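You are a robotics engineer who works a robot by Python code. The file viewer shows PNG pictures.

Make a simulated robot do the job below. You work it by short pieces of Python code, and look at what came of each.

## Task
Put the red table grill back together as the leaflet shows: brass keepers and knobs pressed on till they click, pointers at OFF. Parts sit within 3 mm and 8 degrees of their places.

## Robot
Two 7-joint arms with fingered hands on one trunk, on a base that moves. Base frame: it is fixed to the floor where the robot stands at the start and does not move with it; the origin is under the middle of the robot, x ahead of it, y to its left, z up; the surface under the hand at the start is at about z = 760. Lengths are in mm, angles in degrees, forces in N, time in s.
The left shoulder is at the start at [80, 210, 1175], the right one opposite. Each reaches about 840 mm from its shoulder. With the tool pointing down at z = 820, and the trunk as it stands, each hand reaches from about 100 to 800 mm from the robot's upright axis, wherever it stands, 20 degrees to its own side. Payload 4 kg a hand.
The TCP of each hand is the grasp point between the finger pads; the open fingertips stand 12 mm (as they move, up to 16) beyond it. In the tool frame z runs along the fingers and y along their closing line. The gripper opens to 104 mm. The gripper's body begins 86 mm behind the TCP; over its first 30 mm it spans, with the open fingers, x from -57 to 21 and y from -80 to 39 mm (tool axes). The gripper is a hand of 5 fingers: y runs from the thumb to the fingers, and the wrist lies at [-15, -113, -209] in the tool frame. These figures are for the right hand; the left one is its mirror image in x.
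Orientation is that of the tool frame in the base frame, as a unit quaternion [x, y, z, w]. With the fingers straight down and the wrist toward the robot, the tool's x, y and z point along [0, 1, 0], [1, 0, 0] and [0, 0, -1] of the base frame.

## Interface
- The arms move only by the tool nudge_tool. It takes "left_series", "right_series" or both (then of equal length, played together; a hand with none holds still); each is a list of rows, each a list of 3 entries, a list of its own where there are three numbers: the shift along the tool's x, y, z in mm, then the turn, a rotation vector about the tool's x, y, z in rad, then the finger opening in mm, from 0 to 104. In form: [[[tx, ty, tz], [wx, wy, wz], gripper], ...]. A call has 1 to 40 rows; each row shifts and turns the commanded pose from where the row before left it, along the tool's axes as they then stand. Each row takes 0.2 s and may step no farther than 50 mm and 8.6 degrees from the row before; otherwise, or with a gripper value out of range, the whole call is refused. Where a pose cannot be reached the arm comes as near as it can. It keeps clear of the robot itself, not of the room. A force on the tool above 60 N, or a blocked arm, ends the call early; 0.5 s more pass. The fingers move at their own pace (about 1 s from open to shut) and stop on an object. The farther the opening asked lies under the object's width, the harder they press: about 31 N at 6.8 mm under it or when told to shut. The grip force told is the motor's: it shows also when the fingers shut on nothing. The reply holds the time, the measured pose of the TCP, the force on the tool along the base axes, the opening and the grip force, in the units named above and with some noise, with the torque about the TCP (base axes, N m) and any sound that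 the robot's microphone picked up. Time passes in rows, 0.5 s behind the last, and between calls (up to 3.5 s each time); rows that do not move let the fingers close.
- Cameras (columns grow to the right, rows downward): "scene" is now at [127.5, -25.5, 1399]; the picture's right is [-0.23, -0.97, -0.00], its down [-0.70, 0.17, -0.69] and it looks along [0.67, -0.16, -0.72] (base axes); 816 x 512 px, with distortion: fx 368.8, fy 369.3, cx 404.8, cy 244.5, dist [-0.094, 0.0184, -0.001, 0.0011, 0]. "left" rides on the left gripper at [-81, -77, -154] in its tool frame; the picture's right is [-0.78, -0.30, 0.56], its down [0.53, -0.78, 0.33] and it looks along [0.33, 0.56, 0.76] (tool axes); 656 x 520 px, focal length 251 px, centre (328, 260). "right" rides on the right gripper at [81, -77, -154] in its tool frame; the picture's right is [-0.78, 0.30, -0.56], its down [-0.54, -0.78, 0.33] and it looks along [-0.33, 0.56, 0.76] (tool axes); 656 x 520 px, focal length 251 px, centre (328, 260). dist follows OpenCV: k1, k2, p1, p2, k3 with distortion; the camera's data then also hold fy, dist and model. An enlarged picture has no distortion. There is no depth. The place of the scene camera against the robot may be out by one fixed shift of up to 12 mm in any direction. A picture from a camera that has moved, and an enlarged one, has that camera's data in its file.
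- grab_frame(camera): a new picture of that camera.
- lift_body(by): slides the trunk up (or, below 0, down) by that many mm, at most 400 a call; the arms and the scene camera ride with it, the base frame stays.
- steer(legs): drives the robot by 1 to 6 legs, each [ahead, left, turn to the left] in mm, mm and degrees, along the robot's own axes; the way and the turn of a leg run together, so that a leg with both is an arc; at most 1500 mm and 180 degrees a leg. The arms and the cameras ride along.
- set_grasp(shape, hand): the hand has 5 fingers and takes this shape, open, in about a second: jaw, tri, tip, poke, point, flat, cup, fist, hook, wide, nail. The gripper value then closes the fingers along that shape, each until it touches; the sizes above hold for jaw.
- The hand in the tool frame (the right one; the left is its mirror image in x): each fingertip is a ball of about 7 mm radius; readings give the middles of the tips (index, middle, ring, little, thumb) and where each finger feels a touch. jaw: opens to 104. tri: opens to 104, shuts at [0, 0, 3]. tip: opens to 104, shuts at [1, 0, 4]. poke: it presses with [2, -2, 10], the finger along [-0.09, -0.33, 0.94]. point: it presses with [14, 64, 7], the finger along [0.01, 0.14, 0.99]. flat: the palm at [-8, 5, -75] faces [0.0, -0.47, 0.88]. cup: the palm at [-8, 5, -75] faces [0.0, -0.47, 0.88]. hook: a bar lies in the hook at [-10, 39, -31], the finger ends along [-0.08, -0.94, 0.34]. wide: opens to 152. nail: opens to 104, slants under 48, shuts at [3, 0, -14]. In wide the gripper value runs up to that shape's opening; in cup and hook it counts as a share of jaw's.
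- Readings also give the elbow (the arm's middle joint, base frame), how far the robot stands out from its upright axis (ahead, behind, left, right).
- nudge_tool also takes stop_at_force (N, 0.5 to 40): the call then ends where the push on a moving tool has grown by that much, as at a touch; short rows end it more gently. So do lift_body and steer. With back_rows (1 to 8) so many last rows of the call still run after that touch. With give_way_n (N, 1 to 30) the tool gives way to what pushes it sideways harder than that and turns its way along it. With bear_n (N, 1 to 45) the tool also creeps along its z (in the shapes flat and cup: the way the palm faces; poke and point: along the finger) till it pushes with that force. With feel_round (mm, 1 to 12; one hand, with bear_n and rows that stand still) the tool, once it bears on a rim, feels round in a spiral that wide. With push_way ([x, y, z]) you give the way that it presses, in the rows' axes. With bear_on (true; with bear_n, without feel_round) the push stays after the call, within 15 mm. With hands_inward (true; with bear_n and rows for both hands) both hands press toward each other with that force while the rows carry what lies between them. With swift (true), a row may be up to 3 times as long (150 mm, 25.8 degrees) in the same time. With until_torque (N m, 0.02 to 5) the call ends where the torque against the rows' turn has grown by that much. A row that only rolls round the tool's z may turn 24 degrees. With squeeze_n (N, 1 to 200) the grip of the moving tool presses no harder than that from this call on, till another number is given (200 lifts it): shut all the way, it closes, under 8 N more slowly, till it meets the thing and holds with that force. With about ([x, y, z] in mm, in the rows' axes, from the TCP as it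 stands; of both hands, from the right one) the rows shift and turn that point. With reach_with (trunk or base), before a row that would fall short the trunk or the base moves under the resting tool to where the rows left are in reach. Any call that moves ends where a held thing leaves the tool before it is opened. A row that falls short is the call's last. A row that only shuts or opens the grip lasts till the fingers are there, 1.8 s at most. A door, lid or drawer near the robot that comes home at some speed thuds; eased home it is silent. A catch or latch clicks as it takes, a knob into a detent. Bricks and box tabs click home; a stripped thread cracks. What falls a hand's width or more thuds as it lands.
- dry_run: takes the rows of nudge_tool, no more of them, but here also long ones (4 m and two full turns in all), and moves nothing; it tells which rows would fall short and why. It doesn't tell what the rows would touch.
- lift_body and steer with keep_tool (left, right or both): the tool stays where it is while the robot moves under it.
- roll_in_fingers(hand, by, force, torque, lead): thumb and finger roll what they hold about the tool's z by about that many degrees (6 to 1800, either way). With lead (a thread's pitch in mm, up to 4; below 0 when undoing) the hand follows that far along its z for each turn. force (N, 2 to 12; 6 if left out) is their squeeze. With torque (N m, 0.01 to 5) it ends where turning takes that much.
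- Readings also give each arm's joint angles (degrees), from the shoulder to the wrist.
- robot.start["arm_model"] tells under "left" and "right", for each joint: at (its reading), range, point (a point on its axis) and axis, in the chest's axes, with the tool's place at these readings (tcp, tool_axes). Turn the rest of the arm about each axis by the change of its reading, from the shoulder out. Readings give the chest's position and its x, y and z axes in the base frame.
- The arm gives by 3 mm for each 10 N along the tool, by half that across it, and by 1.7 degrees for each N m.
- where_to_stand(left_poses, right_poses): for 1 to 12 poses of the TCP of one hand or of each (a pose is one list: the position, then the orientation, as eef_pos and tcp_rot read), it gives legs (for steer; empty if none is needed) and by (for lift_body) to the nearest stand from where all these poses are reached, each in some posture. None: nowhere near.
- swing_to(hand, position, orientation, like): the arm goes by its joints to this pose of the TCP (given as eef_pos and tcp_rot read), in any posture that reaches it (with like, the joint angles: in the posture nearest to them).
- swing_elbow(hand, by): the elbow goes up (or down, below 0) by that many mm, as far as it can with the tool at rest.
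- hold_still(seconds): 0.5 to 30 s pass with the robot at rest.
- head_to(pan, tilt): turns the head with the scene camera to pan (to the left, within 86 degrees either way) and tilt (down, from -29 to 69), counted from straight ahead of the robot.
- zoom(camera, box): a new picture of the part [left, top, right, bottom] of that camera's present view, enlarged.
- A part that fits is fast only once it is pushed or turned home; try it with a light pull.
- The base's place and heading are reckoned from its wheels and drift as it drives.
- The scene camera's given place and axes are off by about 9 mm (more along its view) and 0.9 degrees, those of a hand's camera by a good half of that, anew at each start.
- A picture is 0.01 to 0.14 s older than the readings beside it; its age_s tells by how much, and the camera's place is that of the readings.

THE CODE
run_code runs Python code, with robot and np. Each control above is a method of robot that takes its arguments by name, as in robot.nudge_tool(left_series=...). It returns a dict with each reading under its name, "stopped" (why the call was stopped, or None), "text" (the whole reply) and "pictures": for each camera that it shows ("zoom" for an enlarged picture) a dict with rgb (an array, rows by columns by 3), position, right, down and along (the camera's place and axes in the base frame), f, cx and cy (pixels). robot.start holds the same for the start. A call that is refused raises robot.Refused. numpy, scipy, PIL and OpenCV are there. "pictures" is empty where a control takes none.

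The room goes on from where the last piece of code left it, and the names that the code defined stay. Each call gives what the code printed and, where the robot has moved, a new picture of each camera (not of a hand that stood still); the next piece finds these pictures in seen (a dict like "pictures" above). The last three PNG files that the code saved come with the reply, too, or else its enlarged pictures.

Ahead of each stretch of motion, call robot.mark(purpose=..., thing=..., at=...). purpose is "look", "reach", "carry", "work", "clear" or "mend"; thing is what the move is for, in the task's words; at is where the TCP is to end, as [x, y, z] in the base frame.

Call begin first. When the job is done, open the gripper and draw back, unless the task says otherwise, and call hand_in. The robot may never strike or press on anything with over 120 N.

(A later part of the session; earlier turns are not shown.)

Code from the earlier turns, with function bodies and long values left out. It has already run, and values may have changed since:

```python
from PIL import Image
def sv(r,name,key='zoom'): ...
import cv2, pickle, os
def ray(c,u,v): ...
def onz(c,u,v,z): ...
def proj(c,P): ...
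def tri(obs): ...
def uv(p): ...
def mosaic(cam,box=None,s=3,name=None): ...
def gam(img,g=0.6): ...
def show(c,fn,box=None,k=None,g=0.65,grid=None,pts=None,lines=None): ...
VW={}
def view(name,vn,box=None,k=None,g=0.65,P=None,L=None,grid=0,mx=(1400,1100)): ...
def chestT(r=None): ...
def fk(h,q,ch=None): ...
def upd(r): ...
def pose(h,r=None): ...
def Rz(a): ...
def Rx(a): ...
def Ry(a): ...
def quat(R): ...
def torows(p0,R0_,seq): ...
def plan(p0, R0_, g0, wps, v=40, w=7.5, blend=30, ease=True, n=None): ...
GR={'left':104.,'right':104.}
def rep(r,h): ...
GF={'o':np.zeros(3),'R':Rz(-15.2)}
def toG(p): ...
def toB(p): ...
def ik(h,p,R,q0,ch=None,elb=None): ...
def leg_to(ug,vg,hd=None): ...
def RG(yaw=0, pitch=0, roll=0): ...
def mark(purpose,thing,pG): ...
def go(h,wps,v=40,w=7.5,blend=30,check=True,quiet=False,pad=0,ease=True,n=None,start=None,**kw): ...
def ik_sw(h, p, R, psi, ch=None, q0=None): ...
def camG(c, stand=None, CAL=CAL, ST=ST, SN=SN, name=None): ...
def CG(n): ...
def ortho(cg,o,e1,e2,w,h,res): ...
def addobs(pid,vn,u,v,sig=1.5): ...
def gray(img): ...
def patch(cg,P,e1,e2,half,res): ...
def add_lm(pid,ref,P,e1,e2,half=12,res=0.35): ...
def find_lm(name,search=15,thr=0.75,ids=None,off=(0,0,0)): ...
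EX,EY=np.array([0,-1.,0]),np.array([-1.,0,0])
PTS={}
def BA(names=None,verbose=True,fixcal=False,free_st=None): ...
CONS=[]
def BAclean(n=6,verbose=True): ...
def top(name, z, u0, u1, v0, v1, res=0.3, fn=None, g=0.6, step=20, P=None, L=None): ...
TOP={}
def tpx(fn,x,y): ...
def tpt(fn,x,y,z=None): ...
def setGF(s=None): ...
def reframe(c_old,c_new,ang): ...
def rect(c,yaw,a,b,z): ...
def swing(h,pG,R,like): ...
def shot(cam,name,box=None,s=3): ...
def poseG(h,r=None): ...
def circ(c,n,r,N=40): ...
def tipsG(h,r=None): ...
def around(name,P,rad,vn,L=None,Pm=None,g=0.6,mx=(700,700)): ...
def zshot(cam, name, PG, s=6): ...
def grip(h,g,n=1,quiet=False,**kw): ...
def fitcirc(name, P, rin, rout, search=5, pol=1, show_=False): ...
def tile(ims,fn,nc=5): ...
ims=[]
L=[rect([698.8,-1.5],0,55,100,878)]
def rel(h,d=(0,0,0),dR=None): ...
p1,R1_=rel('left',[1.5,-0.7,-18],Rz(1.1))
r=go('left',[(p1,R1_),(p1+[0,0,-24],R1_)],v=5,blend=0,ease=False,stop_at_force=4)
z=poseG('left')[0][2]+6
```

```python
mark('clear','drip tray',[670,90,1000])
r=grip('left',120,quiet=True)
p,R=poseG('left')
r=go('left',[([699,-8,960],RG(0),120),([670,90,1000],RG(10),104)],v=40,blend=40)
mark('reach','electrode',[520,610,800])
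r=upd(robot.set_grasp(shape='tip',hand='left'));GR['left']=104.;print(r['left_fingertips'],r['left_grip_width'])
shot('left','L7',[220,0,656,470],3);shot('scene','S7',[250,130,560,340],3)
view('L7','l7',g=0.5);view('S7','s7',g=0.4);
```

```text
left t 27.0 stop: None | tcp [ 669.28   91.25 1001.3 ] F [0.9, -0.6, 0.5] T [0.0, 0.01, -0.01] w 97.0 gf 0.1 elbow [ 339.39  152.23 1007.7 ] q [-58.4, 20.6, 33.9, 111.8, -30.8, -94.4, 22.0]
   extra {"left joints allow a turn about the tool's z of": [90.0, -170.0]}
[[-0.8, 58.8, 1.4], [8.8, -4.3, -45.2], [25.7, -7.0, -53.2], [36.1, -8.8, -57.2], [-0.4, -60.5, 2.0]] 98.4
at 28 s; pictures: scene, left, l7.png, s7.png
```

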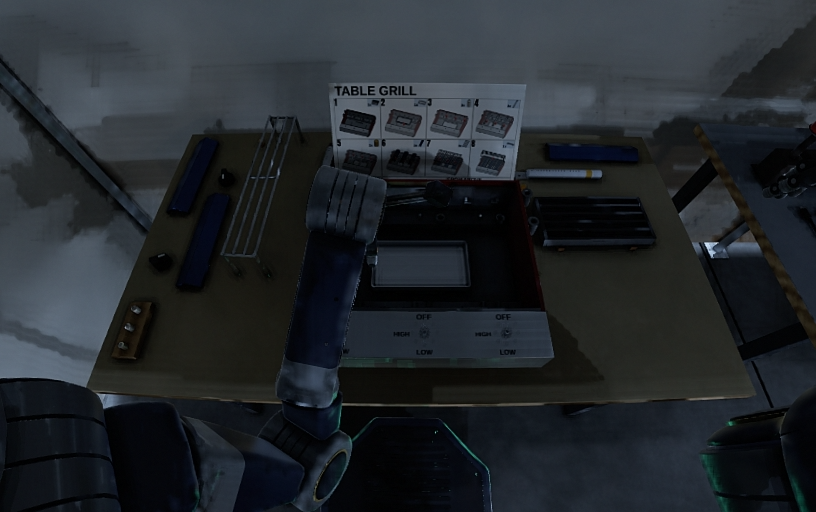

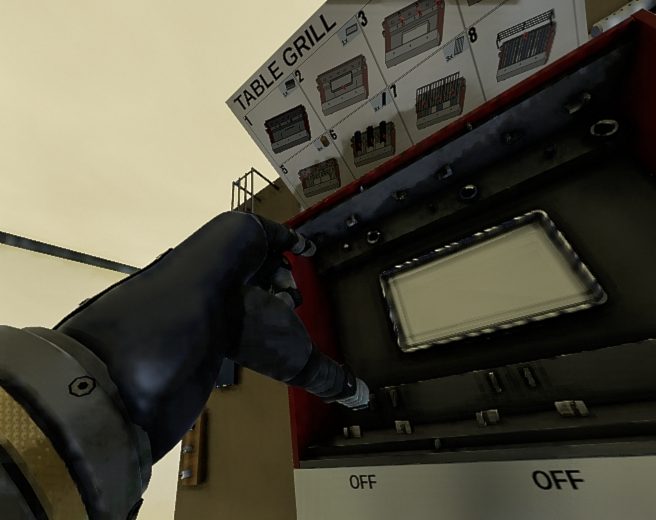

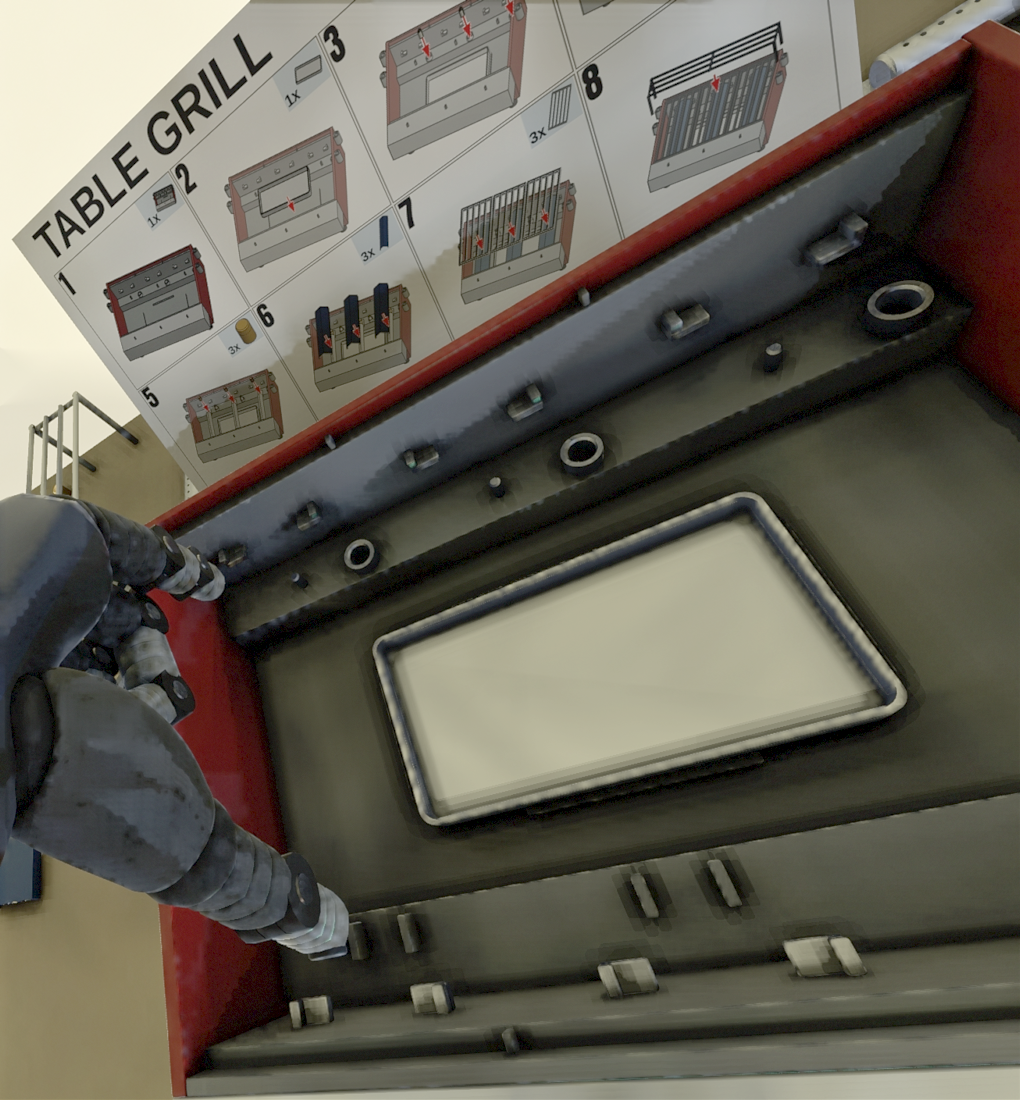

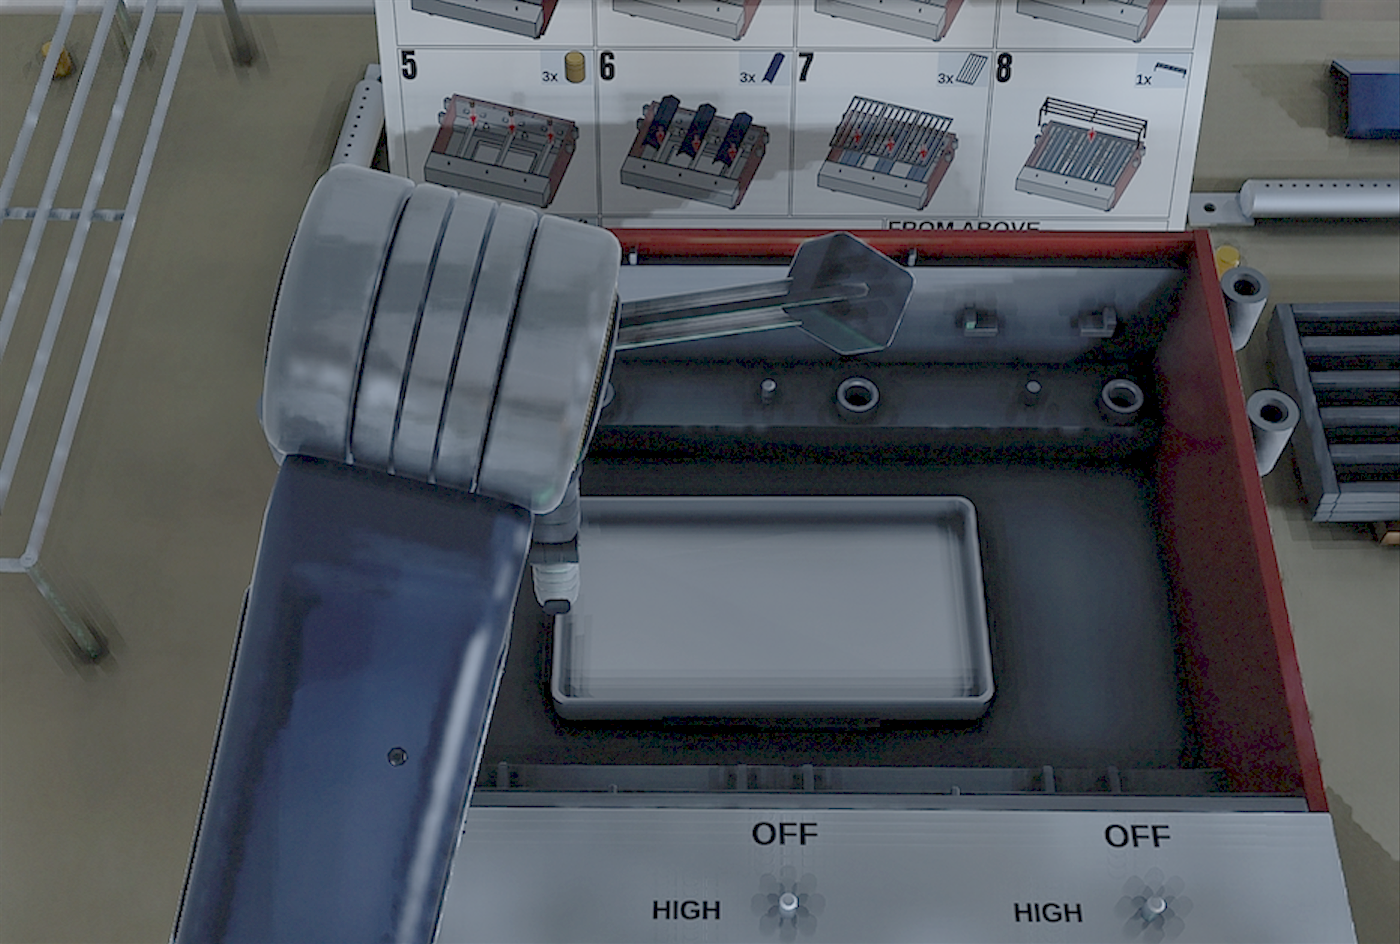

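```python
def addrings(n,ks,search=4,sig=1.0):
    ims=[]
    for k in ks:
        q,P,s,im=fitcirc(n,PTS[k],*((7,10.1) if k[0]=='r' else (0,3)),search=search);ims.append(im);print(n,k,(P-PTS[k]).round(1),round(s),end='; ');addobs(k,n,*q,sig=sig)
    print();return ims
print(find_lm('L7',search=8),find_lm('S7',search=8))
addrings('L7',['ringL','ringM','ringR','pegL','pegM','pegR']);addrings('S7',['ringM','ringR','pegM','pegR'])
CONS[:]=[lambda P:np.array([(np.linalg.norm(P[a]-P[b])-260)/0.5 for a,b in(('ringL','ringR'),('pn0','pn2'),('pn3','pn5'))])]
BAclean()
print({k:PTS[k].round(1) for k in PTS if k[:2] not in('lf','pn')})
L=[rect([700,0],0,55,100,838)]
tile([top('L7',838,630,770,-120,120,0.3,L=L,g=.5),top('S7',838,630,770,-120,120,0.3,L=L,g=.4)],'b',1)
def front(name,u,v0,v1,z0,z1,res=0.25,fn=None,g=0.5,step=10,P=None,L=None):
    cg=CG(name);img,H=ortho(cg,[u,v1,z1],EX,[0,0,-1.],v1-v0,z1-z0,res);o=gam(img,g).copy()
    for v in range(int(np.ceil(v0/step))*step,int(v1)+1,step):
        X=int(round((v1-v)/res));cv2.putText(o,str(v),(X-12,12),0,0.33,(255,255,0),1)
        for z in range(int(np.ceil(z0/step))*step,int(z1)+1,step): cv2.circle(o,(X,int(round((z1-z)/res))),1,(255,255,0),-1)
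    for z in range(int(np.ceil(z0/step))*step,int(z1)+1,step): cv2.putText(o,str(z),(2,int(round((z1-z)/res))+4),0,0.33,(255,255,0),1)
    if fn: Image.fromarray(o).save(fn+'.png');TOP[fn]=dict(cg={k:v for k,v in cg.items() if k!='rgb'},H=H,z=None)
    return o
tile([front(n,812,-215,20,835,945,0.25,g=g) for n,g in(('L5',.45),('L7',.45),('R1',.45),('S7',.35))],'a',1)
```

```text
38 22
L7 ringL [-0.9  0.5  0. ] 90; L7 ringM [-0.9  0.9  0. ] 91; L7 ringR [-0.6  1.7  0. ] 68; L7 pegL [-0.7  0.5  0. ] 32; L7 pegM [-0.8  0.6  0. ] 55; L7 pegR [-0.7  1.3  0. ] 44; 
S7 ringM [ 0.3 -0.2  0. ] 51; S7 ringR [ 0.5 -0.2  0. ] 38; S7 pegM [ 0.7 -0.4  0. ] 43; S7 pegR [ 0.7 -0.4  0. ] 33; 
bad [('lf36', 'S5', 9.8), ('lf42', 'S5', 9.3)]
bad []
left [-3.6  -0.83 -3.33 -0.53  0.41 -0.08] +- [1.82 1.51 2.04 0.07 0.07 0.08]
right [-1.92  4.82  4.72  0.25  0.4   0.56] +- [1.7  1.59 2.14 0.1  0.07 0.09]
scene [-2.85  1.02  1.7  -0.14 -0.58 -0.81] +- [3.29 3.   2.81 0.08 0.08 0.09]
sshift [-2.66  2.78  2.11] ST {0: array([-11.21, -97.63, -14.25]), 1: array([ -11.01, -100.5 ,  -13.89])}
rms {'L0': 0.22, 'L1': 0.3, 'L1leaf': 0.14, 'L2': 0.21, 'L5': 0.29, 'L7': 0.17, 'R0': 0.21, 'R1': 0.37, 'S0': 0.22, 'S2': 0.13, 'S3': 0.12, 'S5': 0.28, 'S7': 0.13}
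bad []
{'grBL': array([ 903.7, -284. ,  801.8]), 'grBR': array([ 904.7, -551.9,  804.7]), 'hole1': array([1003.2, -271. ,  769.4]), 'keep1': array([ 741.5, -255.5,  783. ]), 'keep2': array([ 953.1, -270.3,  782.1]), 'panFL': array([478.3, 202.5, 929.9]), 'panFR': array([ 479.6, -203. ,  931.1]), 'pegL': array([802.7, 129.9, 859.3]), 'pegM': array([803.5,   0.2, 858.1]), 'pegR': array([ 803. , -129.5,  858.8]), 'ringL': array([800. ,  86.1, 855.8]), 'ringM': array([800.3, -43.7, 855.2]), 'ringR': array([ 800. , -173.3,  855.6]), 'sockLb': array([808.5, 214.4, 928.6]), 'sockLf': array([736.8, 212.8, 931.2]), 'sockRb': array([ 807.7, -213.7,  930.3]), 'sockRf': array([ 737.9, -213.2,  930.5]), 'stemL': array([516. , 129.6, 942. ]), 'stemM': array([516.1,  -0.2, 941.4]), 'stemR': array([ 516. , -130. ,  941.3]), 'tabBR': array([1171.3, -677.8,  763.7]), 'crL1': array([596.5, 143.9, 853.6]), 'crL2': array([596.4, 115.9, 854.8]), 'crM1': array([596.7,  13.4, 855.1]), 'crM2': array([596.4, -14.3, 855.7]), 'ribBl': array([757. ,  49.7, 823. ]), 'ribBr': array([757.3, -49.7, 822.7]), 'ribFl': array([639.5,  49.7, 822.9]), 'ribFr': array([639.6, -49.8, 822.6]), 'ribLb': array([737.8, 104.1, 822.9]), 'ribLf': array([658.4, 104. , 823.2]), 'ribRb': array([ 738.3, -103.6,  822.6]), 'ribRf': array([ 658.6, -103.4,  822.8])}
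at 28 s; pictures: b.png, a.png
```

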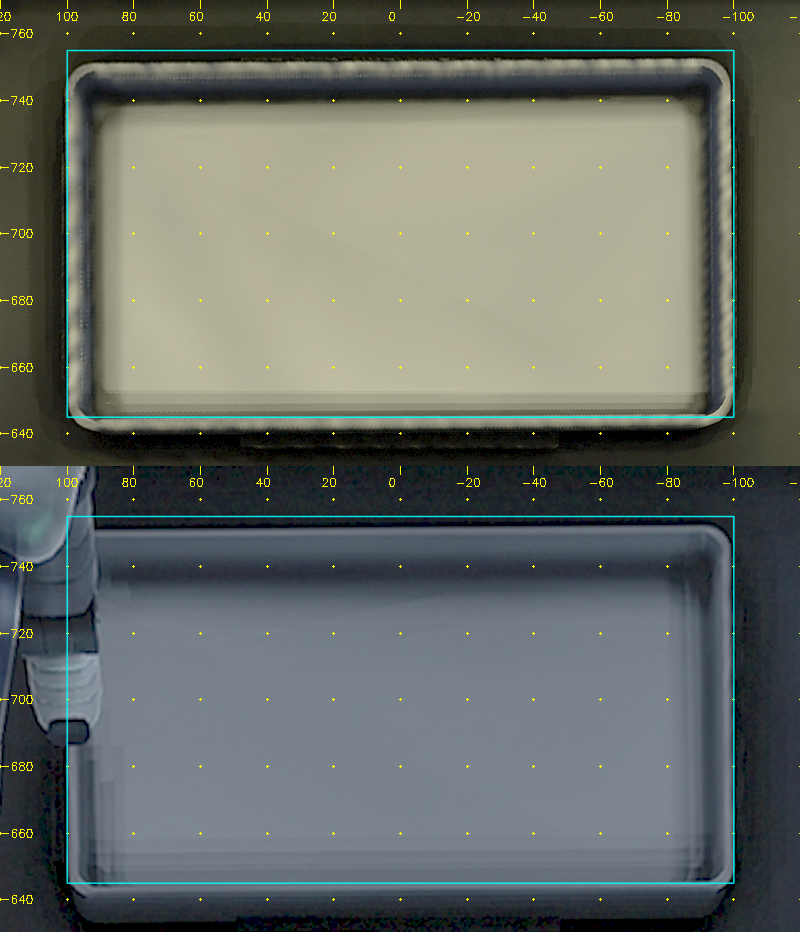

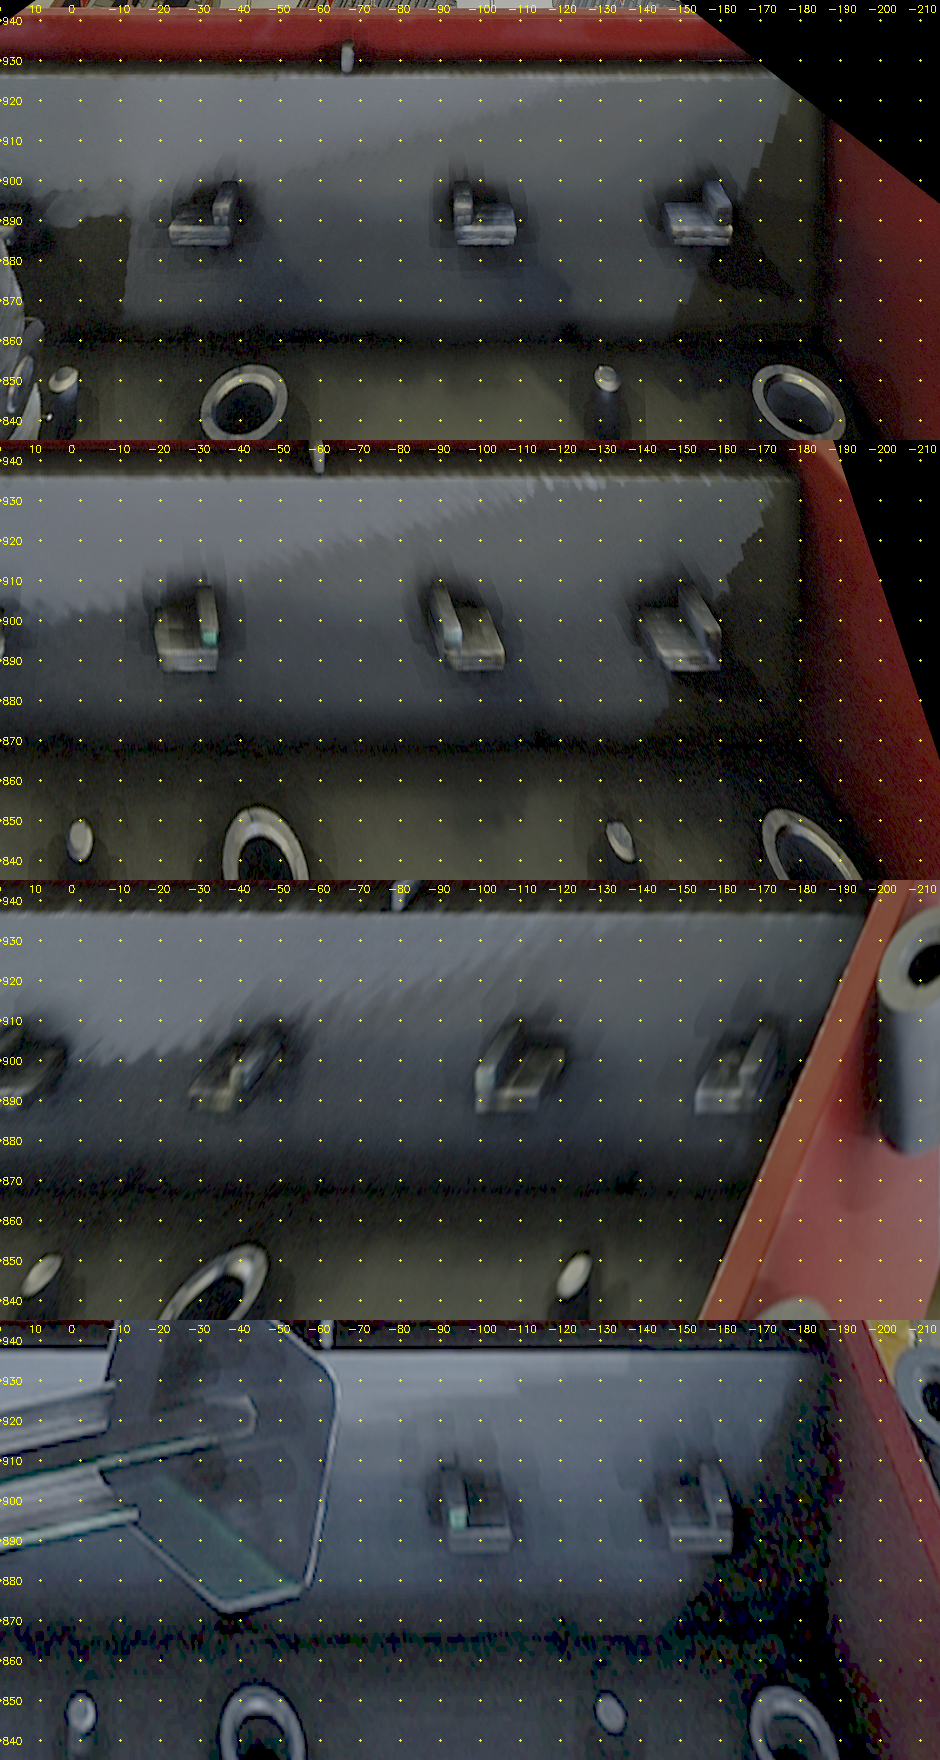

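```python
def tri3(obs):
    A=np.zeros((3,3));b=np.zeros(3);rs=[]
    for n,P in obs:
        o=CG(n)['position'];d=np.array(P,float)-o;d/=np.linalg.norm(d);M=np.eye(3)-np.outer(d,d);A+=M;b+=M@o;rs.append((o,M))
    p=np.linalg.solve(A,b);return p.round(1),[round(float(np.linalg.norm(M@(p-o))),1) for o,M in rs]
def line_uz(obs):
    A=[];b=[]
    for n,(u,z) in obs:
        o=CG(n)['position'][[0,2]];d=np.array([u,z])-o;nn=np.array([d[1],-d[0]])/np.linalg.norm(d);A.append(nn);b.append(nn@o)
    x=np.linalg.lstsq(np.array(A),np.array(b),rcond=None)[0];return x.round(1),(np.array(A)@x-b).round(1)
N=['L5','L7','R1','S7']
print('brk FBL',tri3(zip(N,[(812,-148,884),(812,-146.5,887.8),(812,-154,887),(812,-147.5,887.5)])))
print('brk FBR',tri3(zip(N,[(812,-163,884),(812,-160,887.8),(812,-168.3,887),(812,-163,887.5)])))
print('brk top back R',tri3(zip(N,[(812,-160.5,900),(812,-153,908.5),(812,-174,909),(812,-158.5,909)])))
print('wall top',line_uz(zip(N,[(812,926.5),(812,936),(812,937.5),(812,937.5)])))
print('wall foot',line_uz(zip(N,[(812,859),(812,868),(812,867),(812,866)])))
tile([top(n,930,770,850,-225,20,0.2,g=g,step=10) for n,g in(('L1',.5),('L7',.5),('S7',.4))],'a',1)
tile([top(n,846,770,850,-225,20,0.2,g=g,step=10) for n,g in(('L1',.45),('L5',.45),('S7',.35))],'b',1)
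ims=[around(n,[565,610,795],62,None,mx=(650,650),g=g) for n,g in(('L2',.6),('L3',.6),('S2',.45),('S0',.6))]
for i,d in enumerate(ims): VW['e%d'%i]=d
tile([d['img'] for d in ims],'c',2)
```

```text
brk FBL (array([ 818.1, -150.2,  879.5]), [0.3, 0.6, 0.3, 0.5])
brk FBR (array([ 818. , -165.1,  879.6]), [0.2, 0.4, 0.3, 0.3])
brk top back R (array([ 827.8, -165.3,  889.4]), [1.2, 0.6, 0.2, 0.6])
wall top (array([829.4, 917.3]), array([ 0. , -0.2,  0.3, -0.1]))
wall foot (array([828.5, 844.4]), array([ 0. , -0. ,  0.1, -0.1]))
at 28 s; pictures: a.png, b.png, c.png
```

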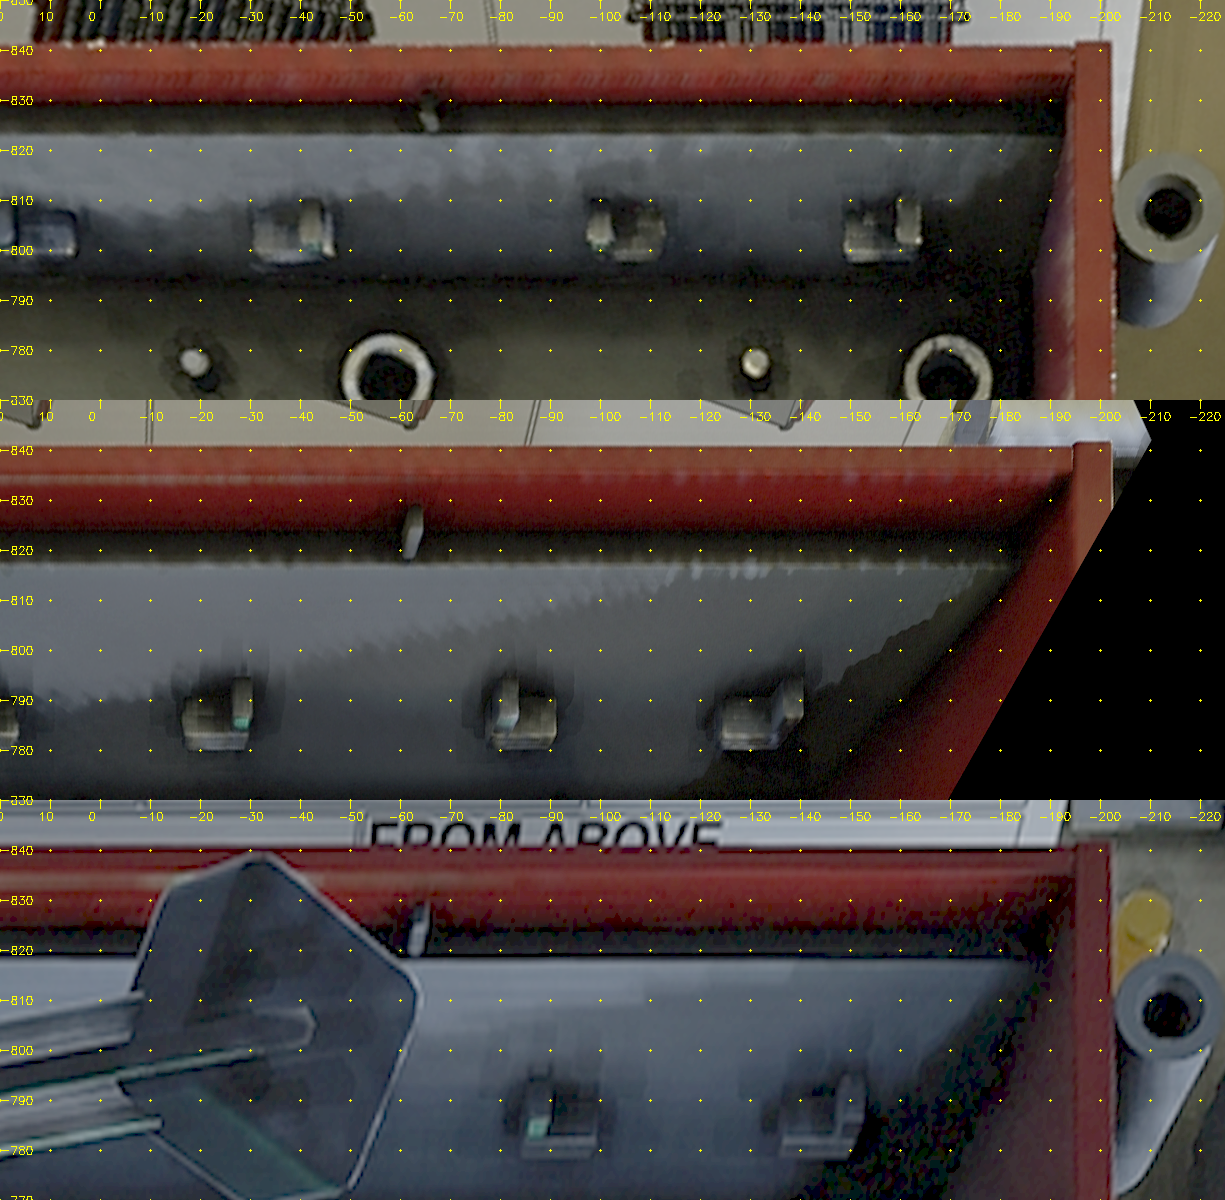

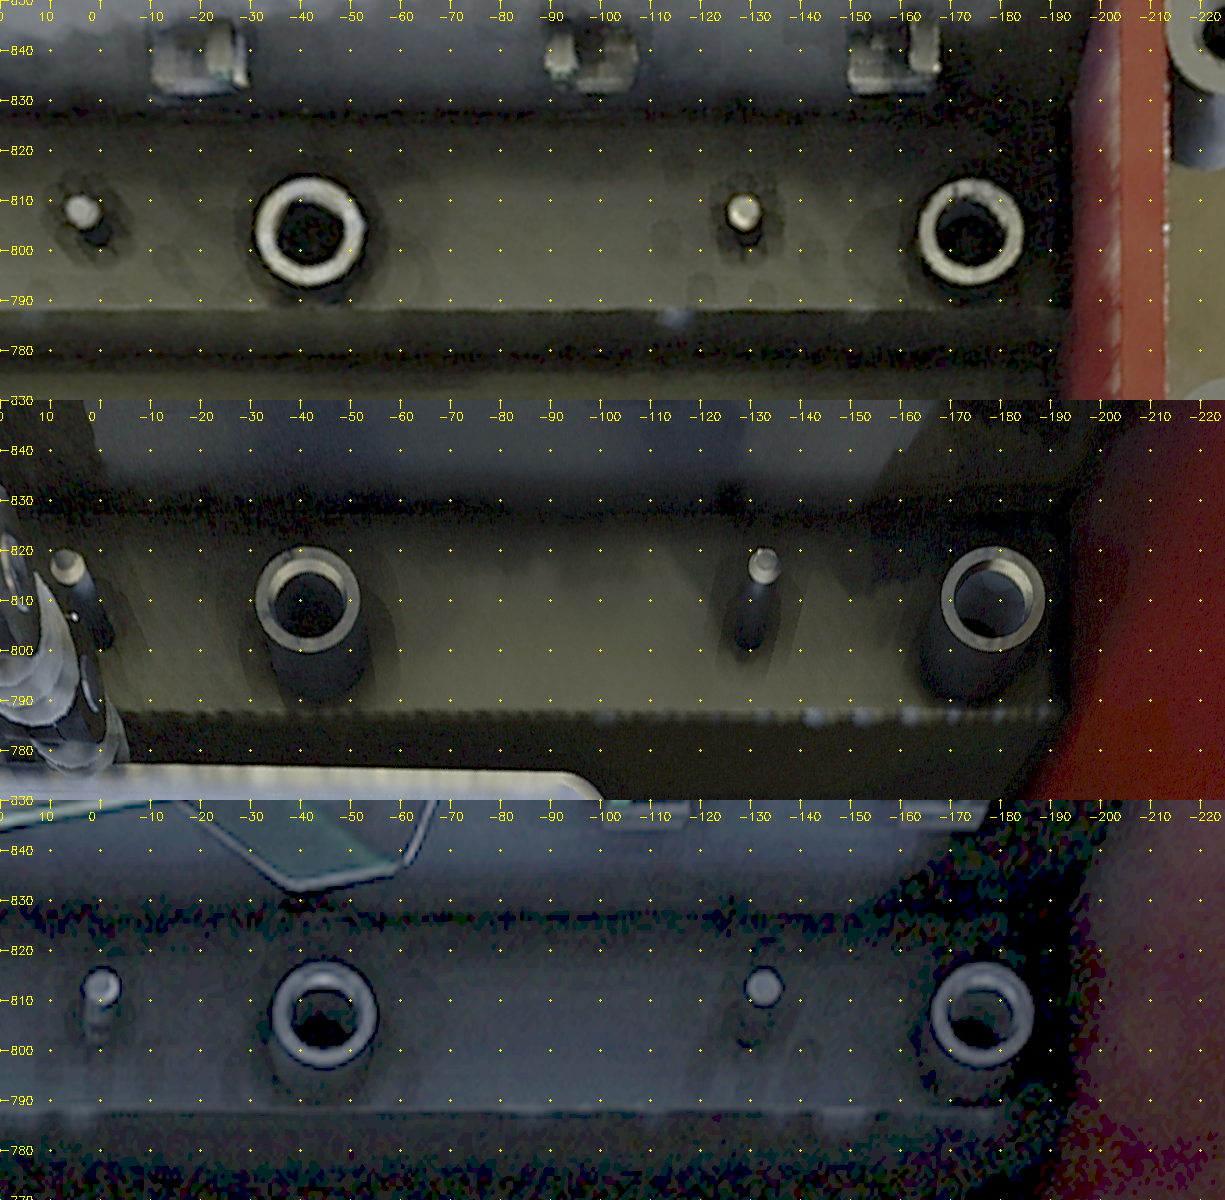

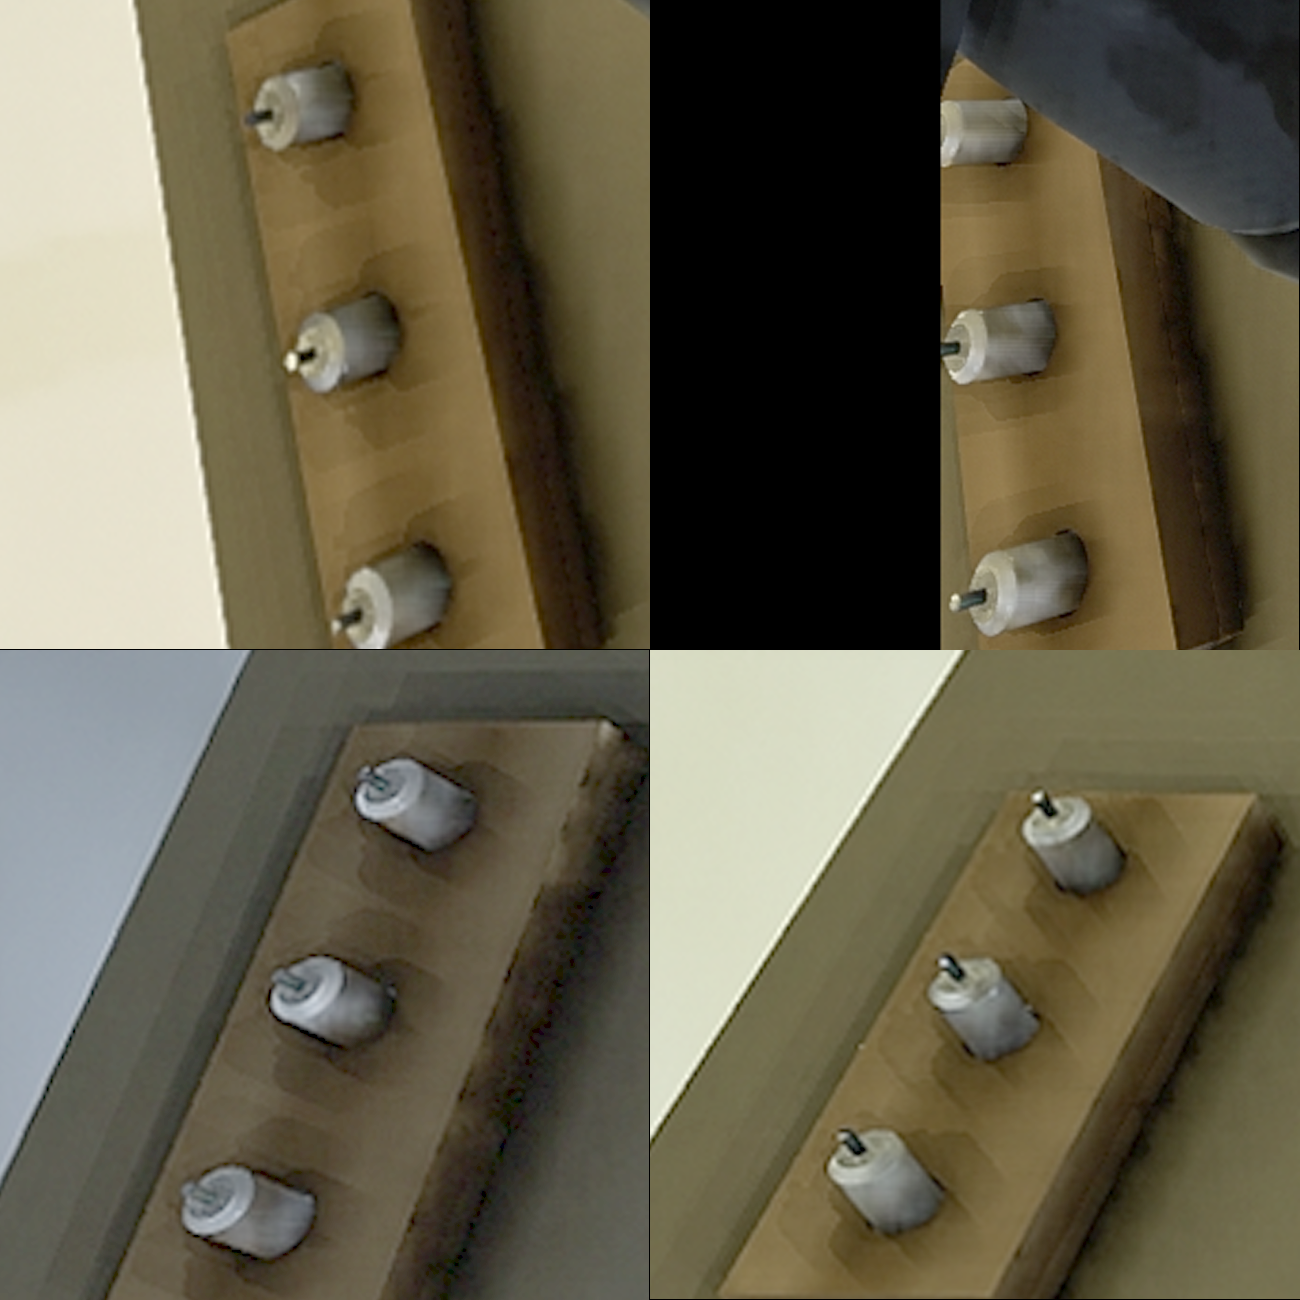

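```python
E={'el2p':[('e0',250,119),('e2',367,124),('e3',390,147)],'el1p':[('e0',291,359),('e2',281,329),('e3',295,310)],'el0p':[('e0',339,623),('e1',307,602),('e2',192,542),('e3',196,486)],
'el2t':[('e0',275,115),('e2',385,139),('e3',403,167)],'el1t':[('e0',316,354),('e1',313,348),('e2',304,340),('e3',311,329)],'el0t':[('e0',363,612),('e1',336,595),('e2',215,549),('e3',210,505)],
'blkBR':[('e2',604,68),('e3',603,143)],'blkBL':[('e0',228,33),('e2',356,74),('e3',358,144)]}
for k,o_ in E.items():
    print(k,tri([(VW[a],u,v) for a,u,v in o_]))
    if k[-1]=='p':
        for a in o_: addobs(k,*a,sig=3)
```

```text
el2p (array([601.37, 610.32, 804.96]), [0.1, 0.4, 0.5])
el1p (array([561.4 , 610.08, 804.38]), [0.4, 0.4, 0.4])
el0p (array([521.38, 608.94, 804.37]), [0.2, 0.4, 0.4, 0.5])
el2t (array([600.81, 610.06, 799.17]), [0.3, 0.6, 0.3])
el1t (array([561.01, 609.26, 798.88]), [0.2, 0.2, 0.3, 0.3])
el0t (array([521.42, 609.09, 798.42]), [0.1, 0.3, 0.2, 0.4])
blkBR (array([623.11, 587.41, 781.19]), [0.3, 0.3])
blkBL (array([621.  , 636.64, 781.6 ]), [0.2, 0.4, 0.3])
at 28 s; pictures: none, as the robot has not moved
```

```python
for pg in ([521,609,794],[601,610,794],[800,86,872],[800,-44,872],[800,-173,872]):
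    print(pg)
    for psi in (-20,0,30,60):
        a=ik_sw('left',toB(pg),RG(52,0,-35),psi)
        if a: print('  ',psi,a[0].round(),round(a[1],1),toG(a[2]).round())
```

```text
[521, 609, 794]
   -20 [ 56.  21.  44.  60.  36. -72. -44.] 0.1 [ 369.  306. 1010.]
   0 [ 84.  18.   0.  60.  51. -66. -36.] 0.1 [ 311.  306. 1002.]
   30 [107.  21. -37.  59.  63. -59. -31.] 7.9 [ 230.  331. 1019.]
   60 [107.  23. -39.  57.  65. -59. -31.] 23.7 [ 175.  380. 1064.]
[601, 610, 794]
   -20 [ 50.  25.  38.  55.  36. -62. -36.] 0.1 [ 384.  311. 1015.]
   0 [ 72.  22.   0.  55.  50. -56. -29.] 0.1 [ 332.  322. 1008.]
   30 [101.  28. -54.  55.  71. -44. -20.] 0.1 [ 263.  360. 1024.]
   60 [107.  39. -81.  53.  91. -34. -18.] 5.5 [ 221.  413. 1067.]
[800, 86, 872]
   -20 [-62.  21.  50.  77. -44. -49.  88.] 0.1 [ 334.  142. 1010.]
   0 [-25.  15.  -0.  77. -36. -57. 100.] 0.0 [ 357.  208. 1000.]
   30 [ 19.  26. -66.  77. -21. -66. 118.] 0.0 [ 416.  293. 1022.]
   60 [ 25.  45. -94.  77.  -5. -70. 138.] 0.0 [ 487.  341. 1082.]
[800, -44, 872]
   -20 [-59.  33.  33.  59. -58. -56. 110.] 0.1 [ 368.  102. 1032.]
   0 [-41.  30.  -0.  58. -44. -64. 117.] 0.0 [ 401.  147. 1024.]
   30 [-16.  36. -47.  58. -23. -72. 130.] 0.0 [ 464.  201. 1043.]
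   60 [ -7.  49. -81.  58.  -1. -75. 145.] 0.0 [ 527.  226. 1094.]
[800, -173, 872]
   -20 [-55.  56.  22.  17. -71. -59. 136.] 0.1 [ 430.   35. 1110.]
   0 [-51.  55.  -0.  17. -52. -61. 138.] 0.1 [ 447.   50. 1106.]
   30 [-46.  56. -33.  17. -24. -64. 142.] 0.1 [ 475.   66. 1114.]
   60 [-43.  60. -64.  17.   3. -65. 147.] 0.0 [ 500.   73. 1135.]
at 28 s; pictures: none, as the robot has not moved
```

```python
def tcp_for(P,R,off=(0,0,3.5)):
    return np.array(P,float)-GF['R'].T@R@np.array(off,float)
Re=RG(52,0,-35)
mark('reach','electrode',tcp_for([521.4,609,791.5],Re))
r=go('left',[([600,330,990],RG(30,0,-15),60),(tcp_for([521.4,609,880],Re),Re,30),(tcp_for([521.4,609,830],Re),Re,26)],v=42,blend=60)
print(r['left_fingertips'])
shot('left','L8',[220,130,440,470],3);T=tipsG('left');zshot('scene','S8h',np.vstack([T,[[521,609,760]]]),4)
view('L8','l8',g=0.55);view('S8h','s8',g=0.4);
```

```text
left t 32.4 stop: None | tcp [520.51 608.66 831.6 ] F [0.0, -0.6, 0.1] T [-0.01, -0.01, 0.02] w 23.1 gf 0.0 elbow [ 207.43  337.57 1029.2 ] q [-54.2, -29.0, 110.9, 67.6, 73.1, -53.2, -19.1]
   extra {"left joints allow a turn about the tool's z of": [60.0, -140.0]}
[[0.0, 20.0, 4.0], [9.7, -3.7, -47.0], [25.1, -6.7, -56.3], [36.9, -7.7, -61.6], [-0.5, -20.9, 2.9]]
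at 32 s; pictures: scene, left, l8.png, s8.png
```

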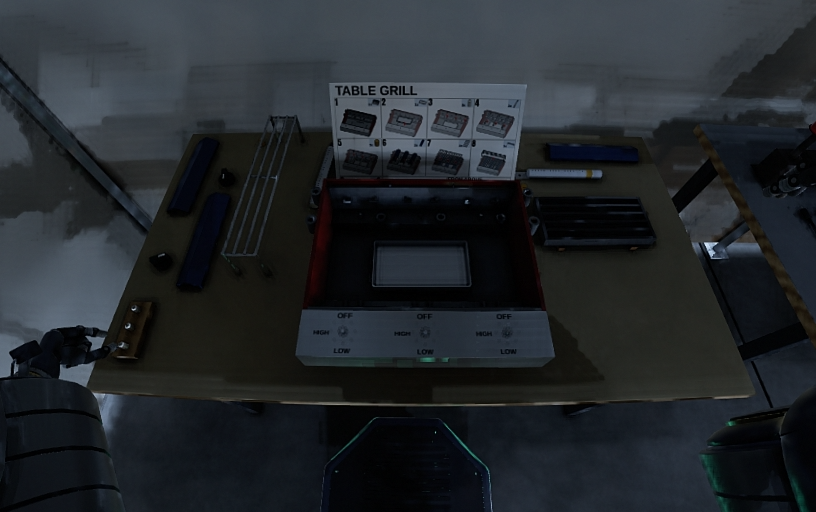

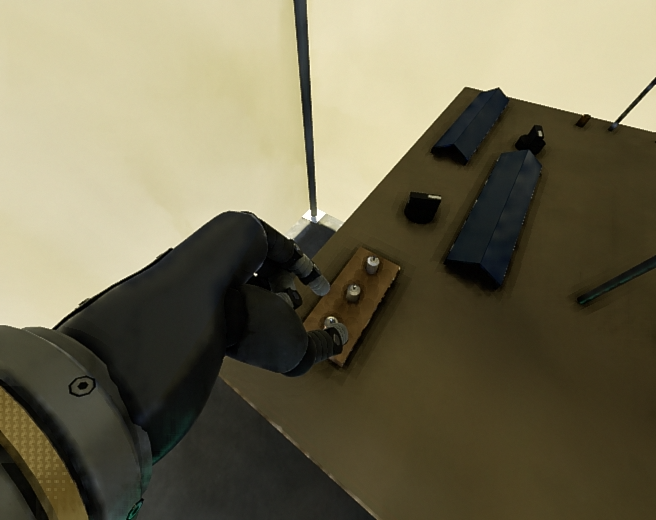

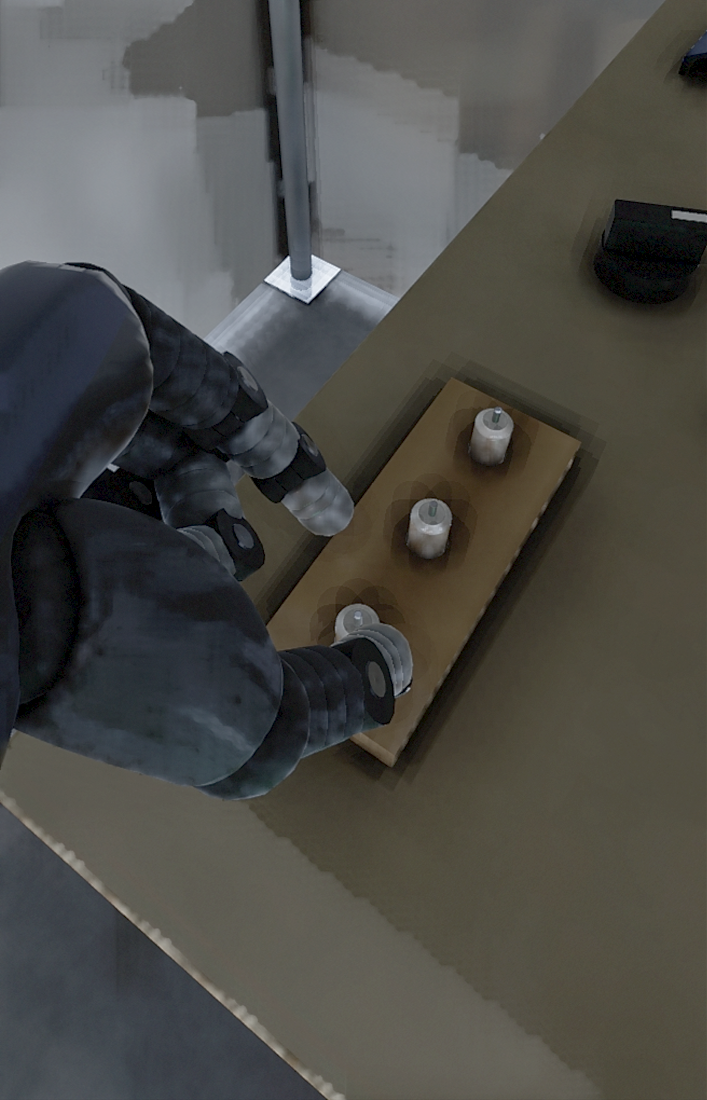

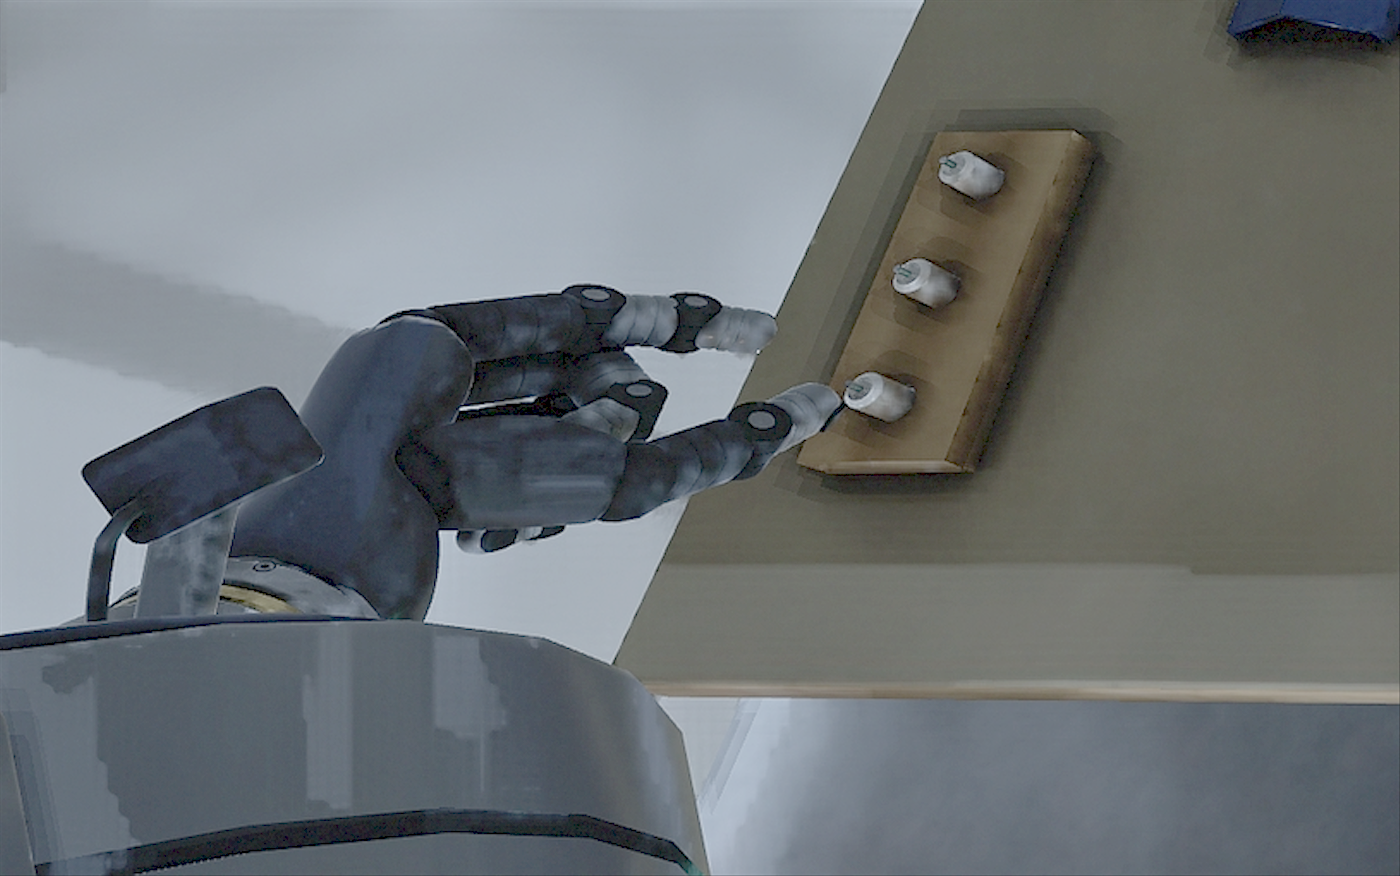

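```python
zshot('left','L8z',np.array([[521,609,800],[601,610,805],*T[[0,4]]]),6)
d1=around('L8z',[555,609,805],62,'e0',mx=(1000,1000),g=0.5)
d2=around('S8h',[555,609,800],72,'e1',mx=(1000,1000),g=0.45)
shot('left','L8w',[380,70,656,330],3);view('L8w','l8w',g=0.55);
```

```text
at 32 s; pictures: e0.png, e1.png, l8w.png
```

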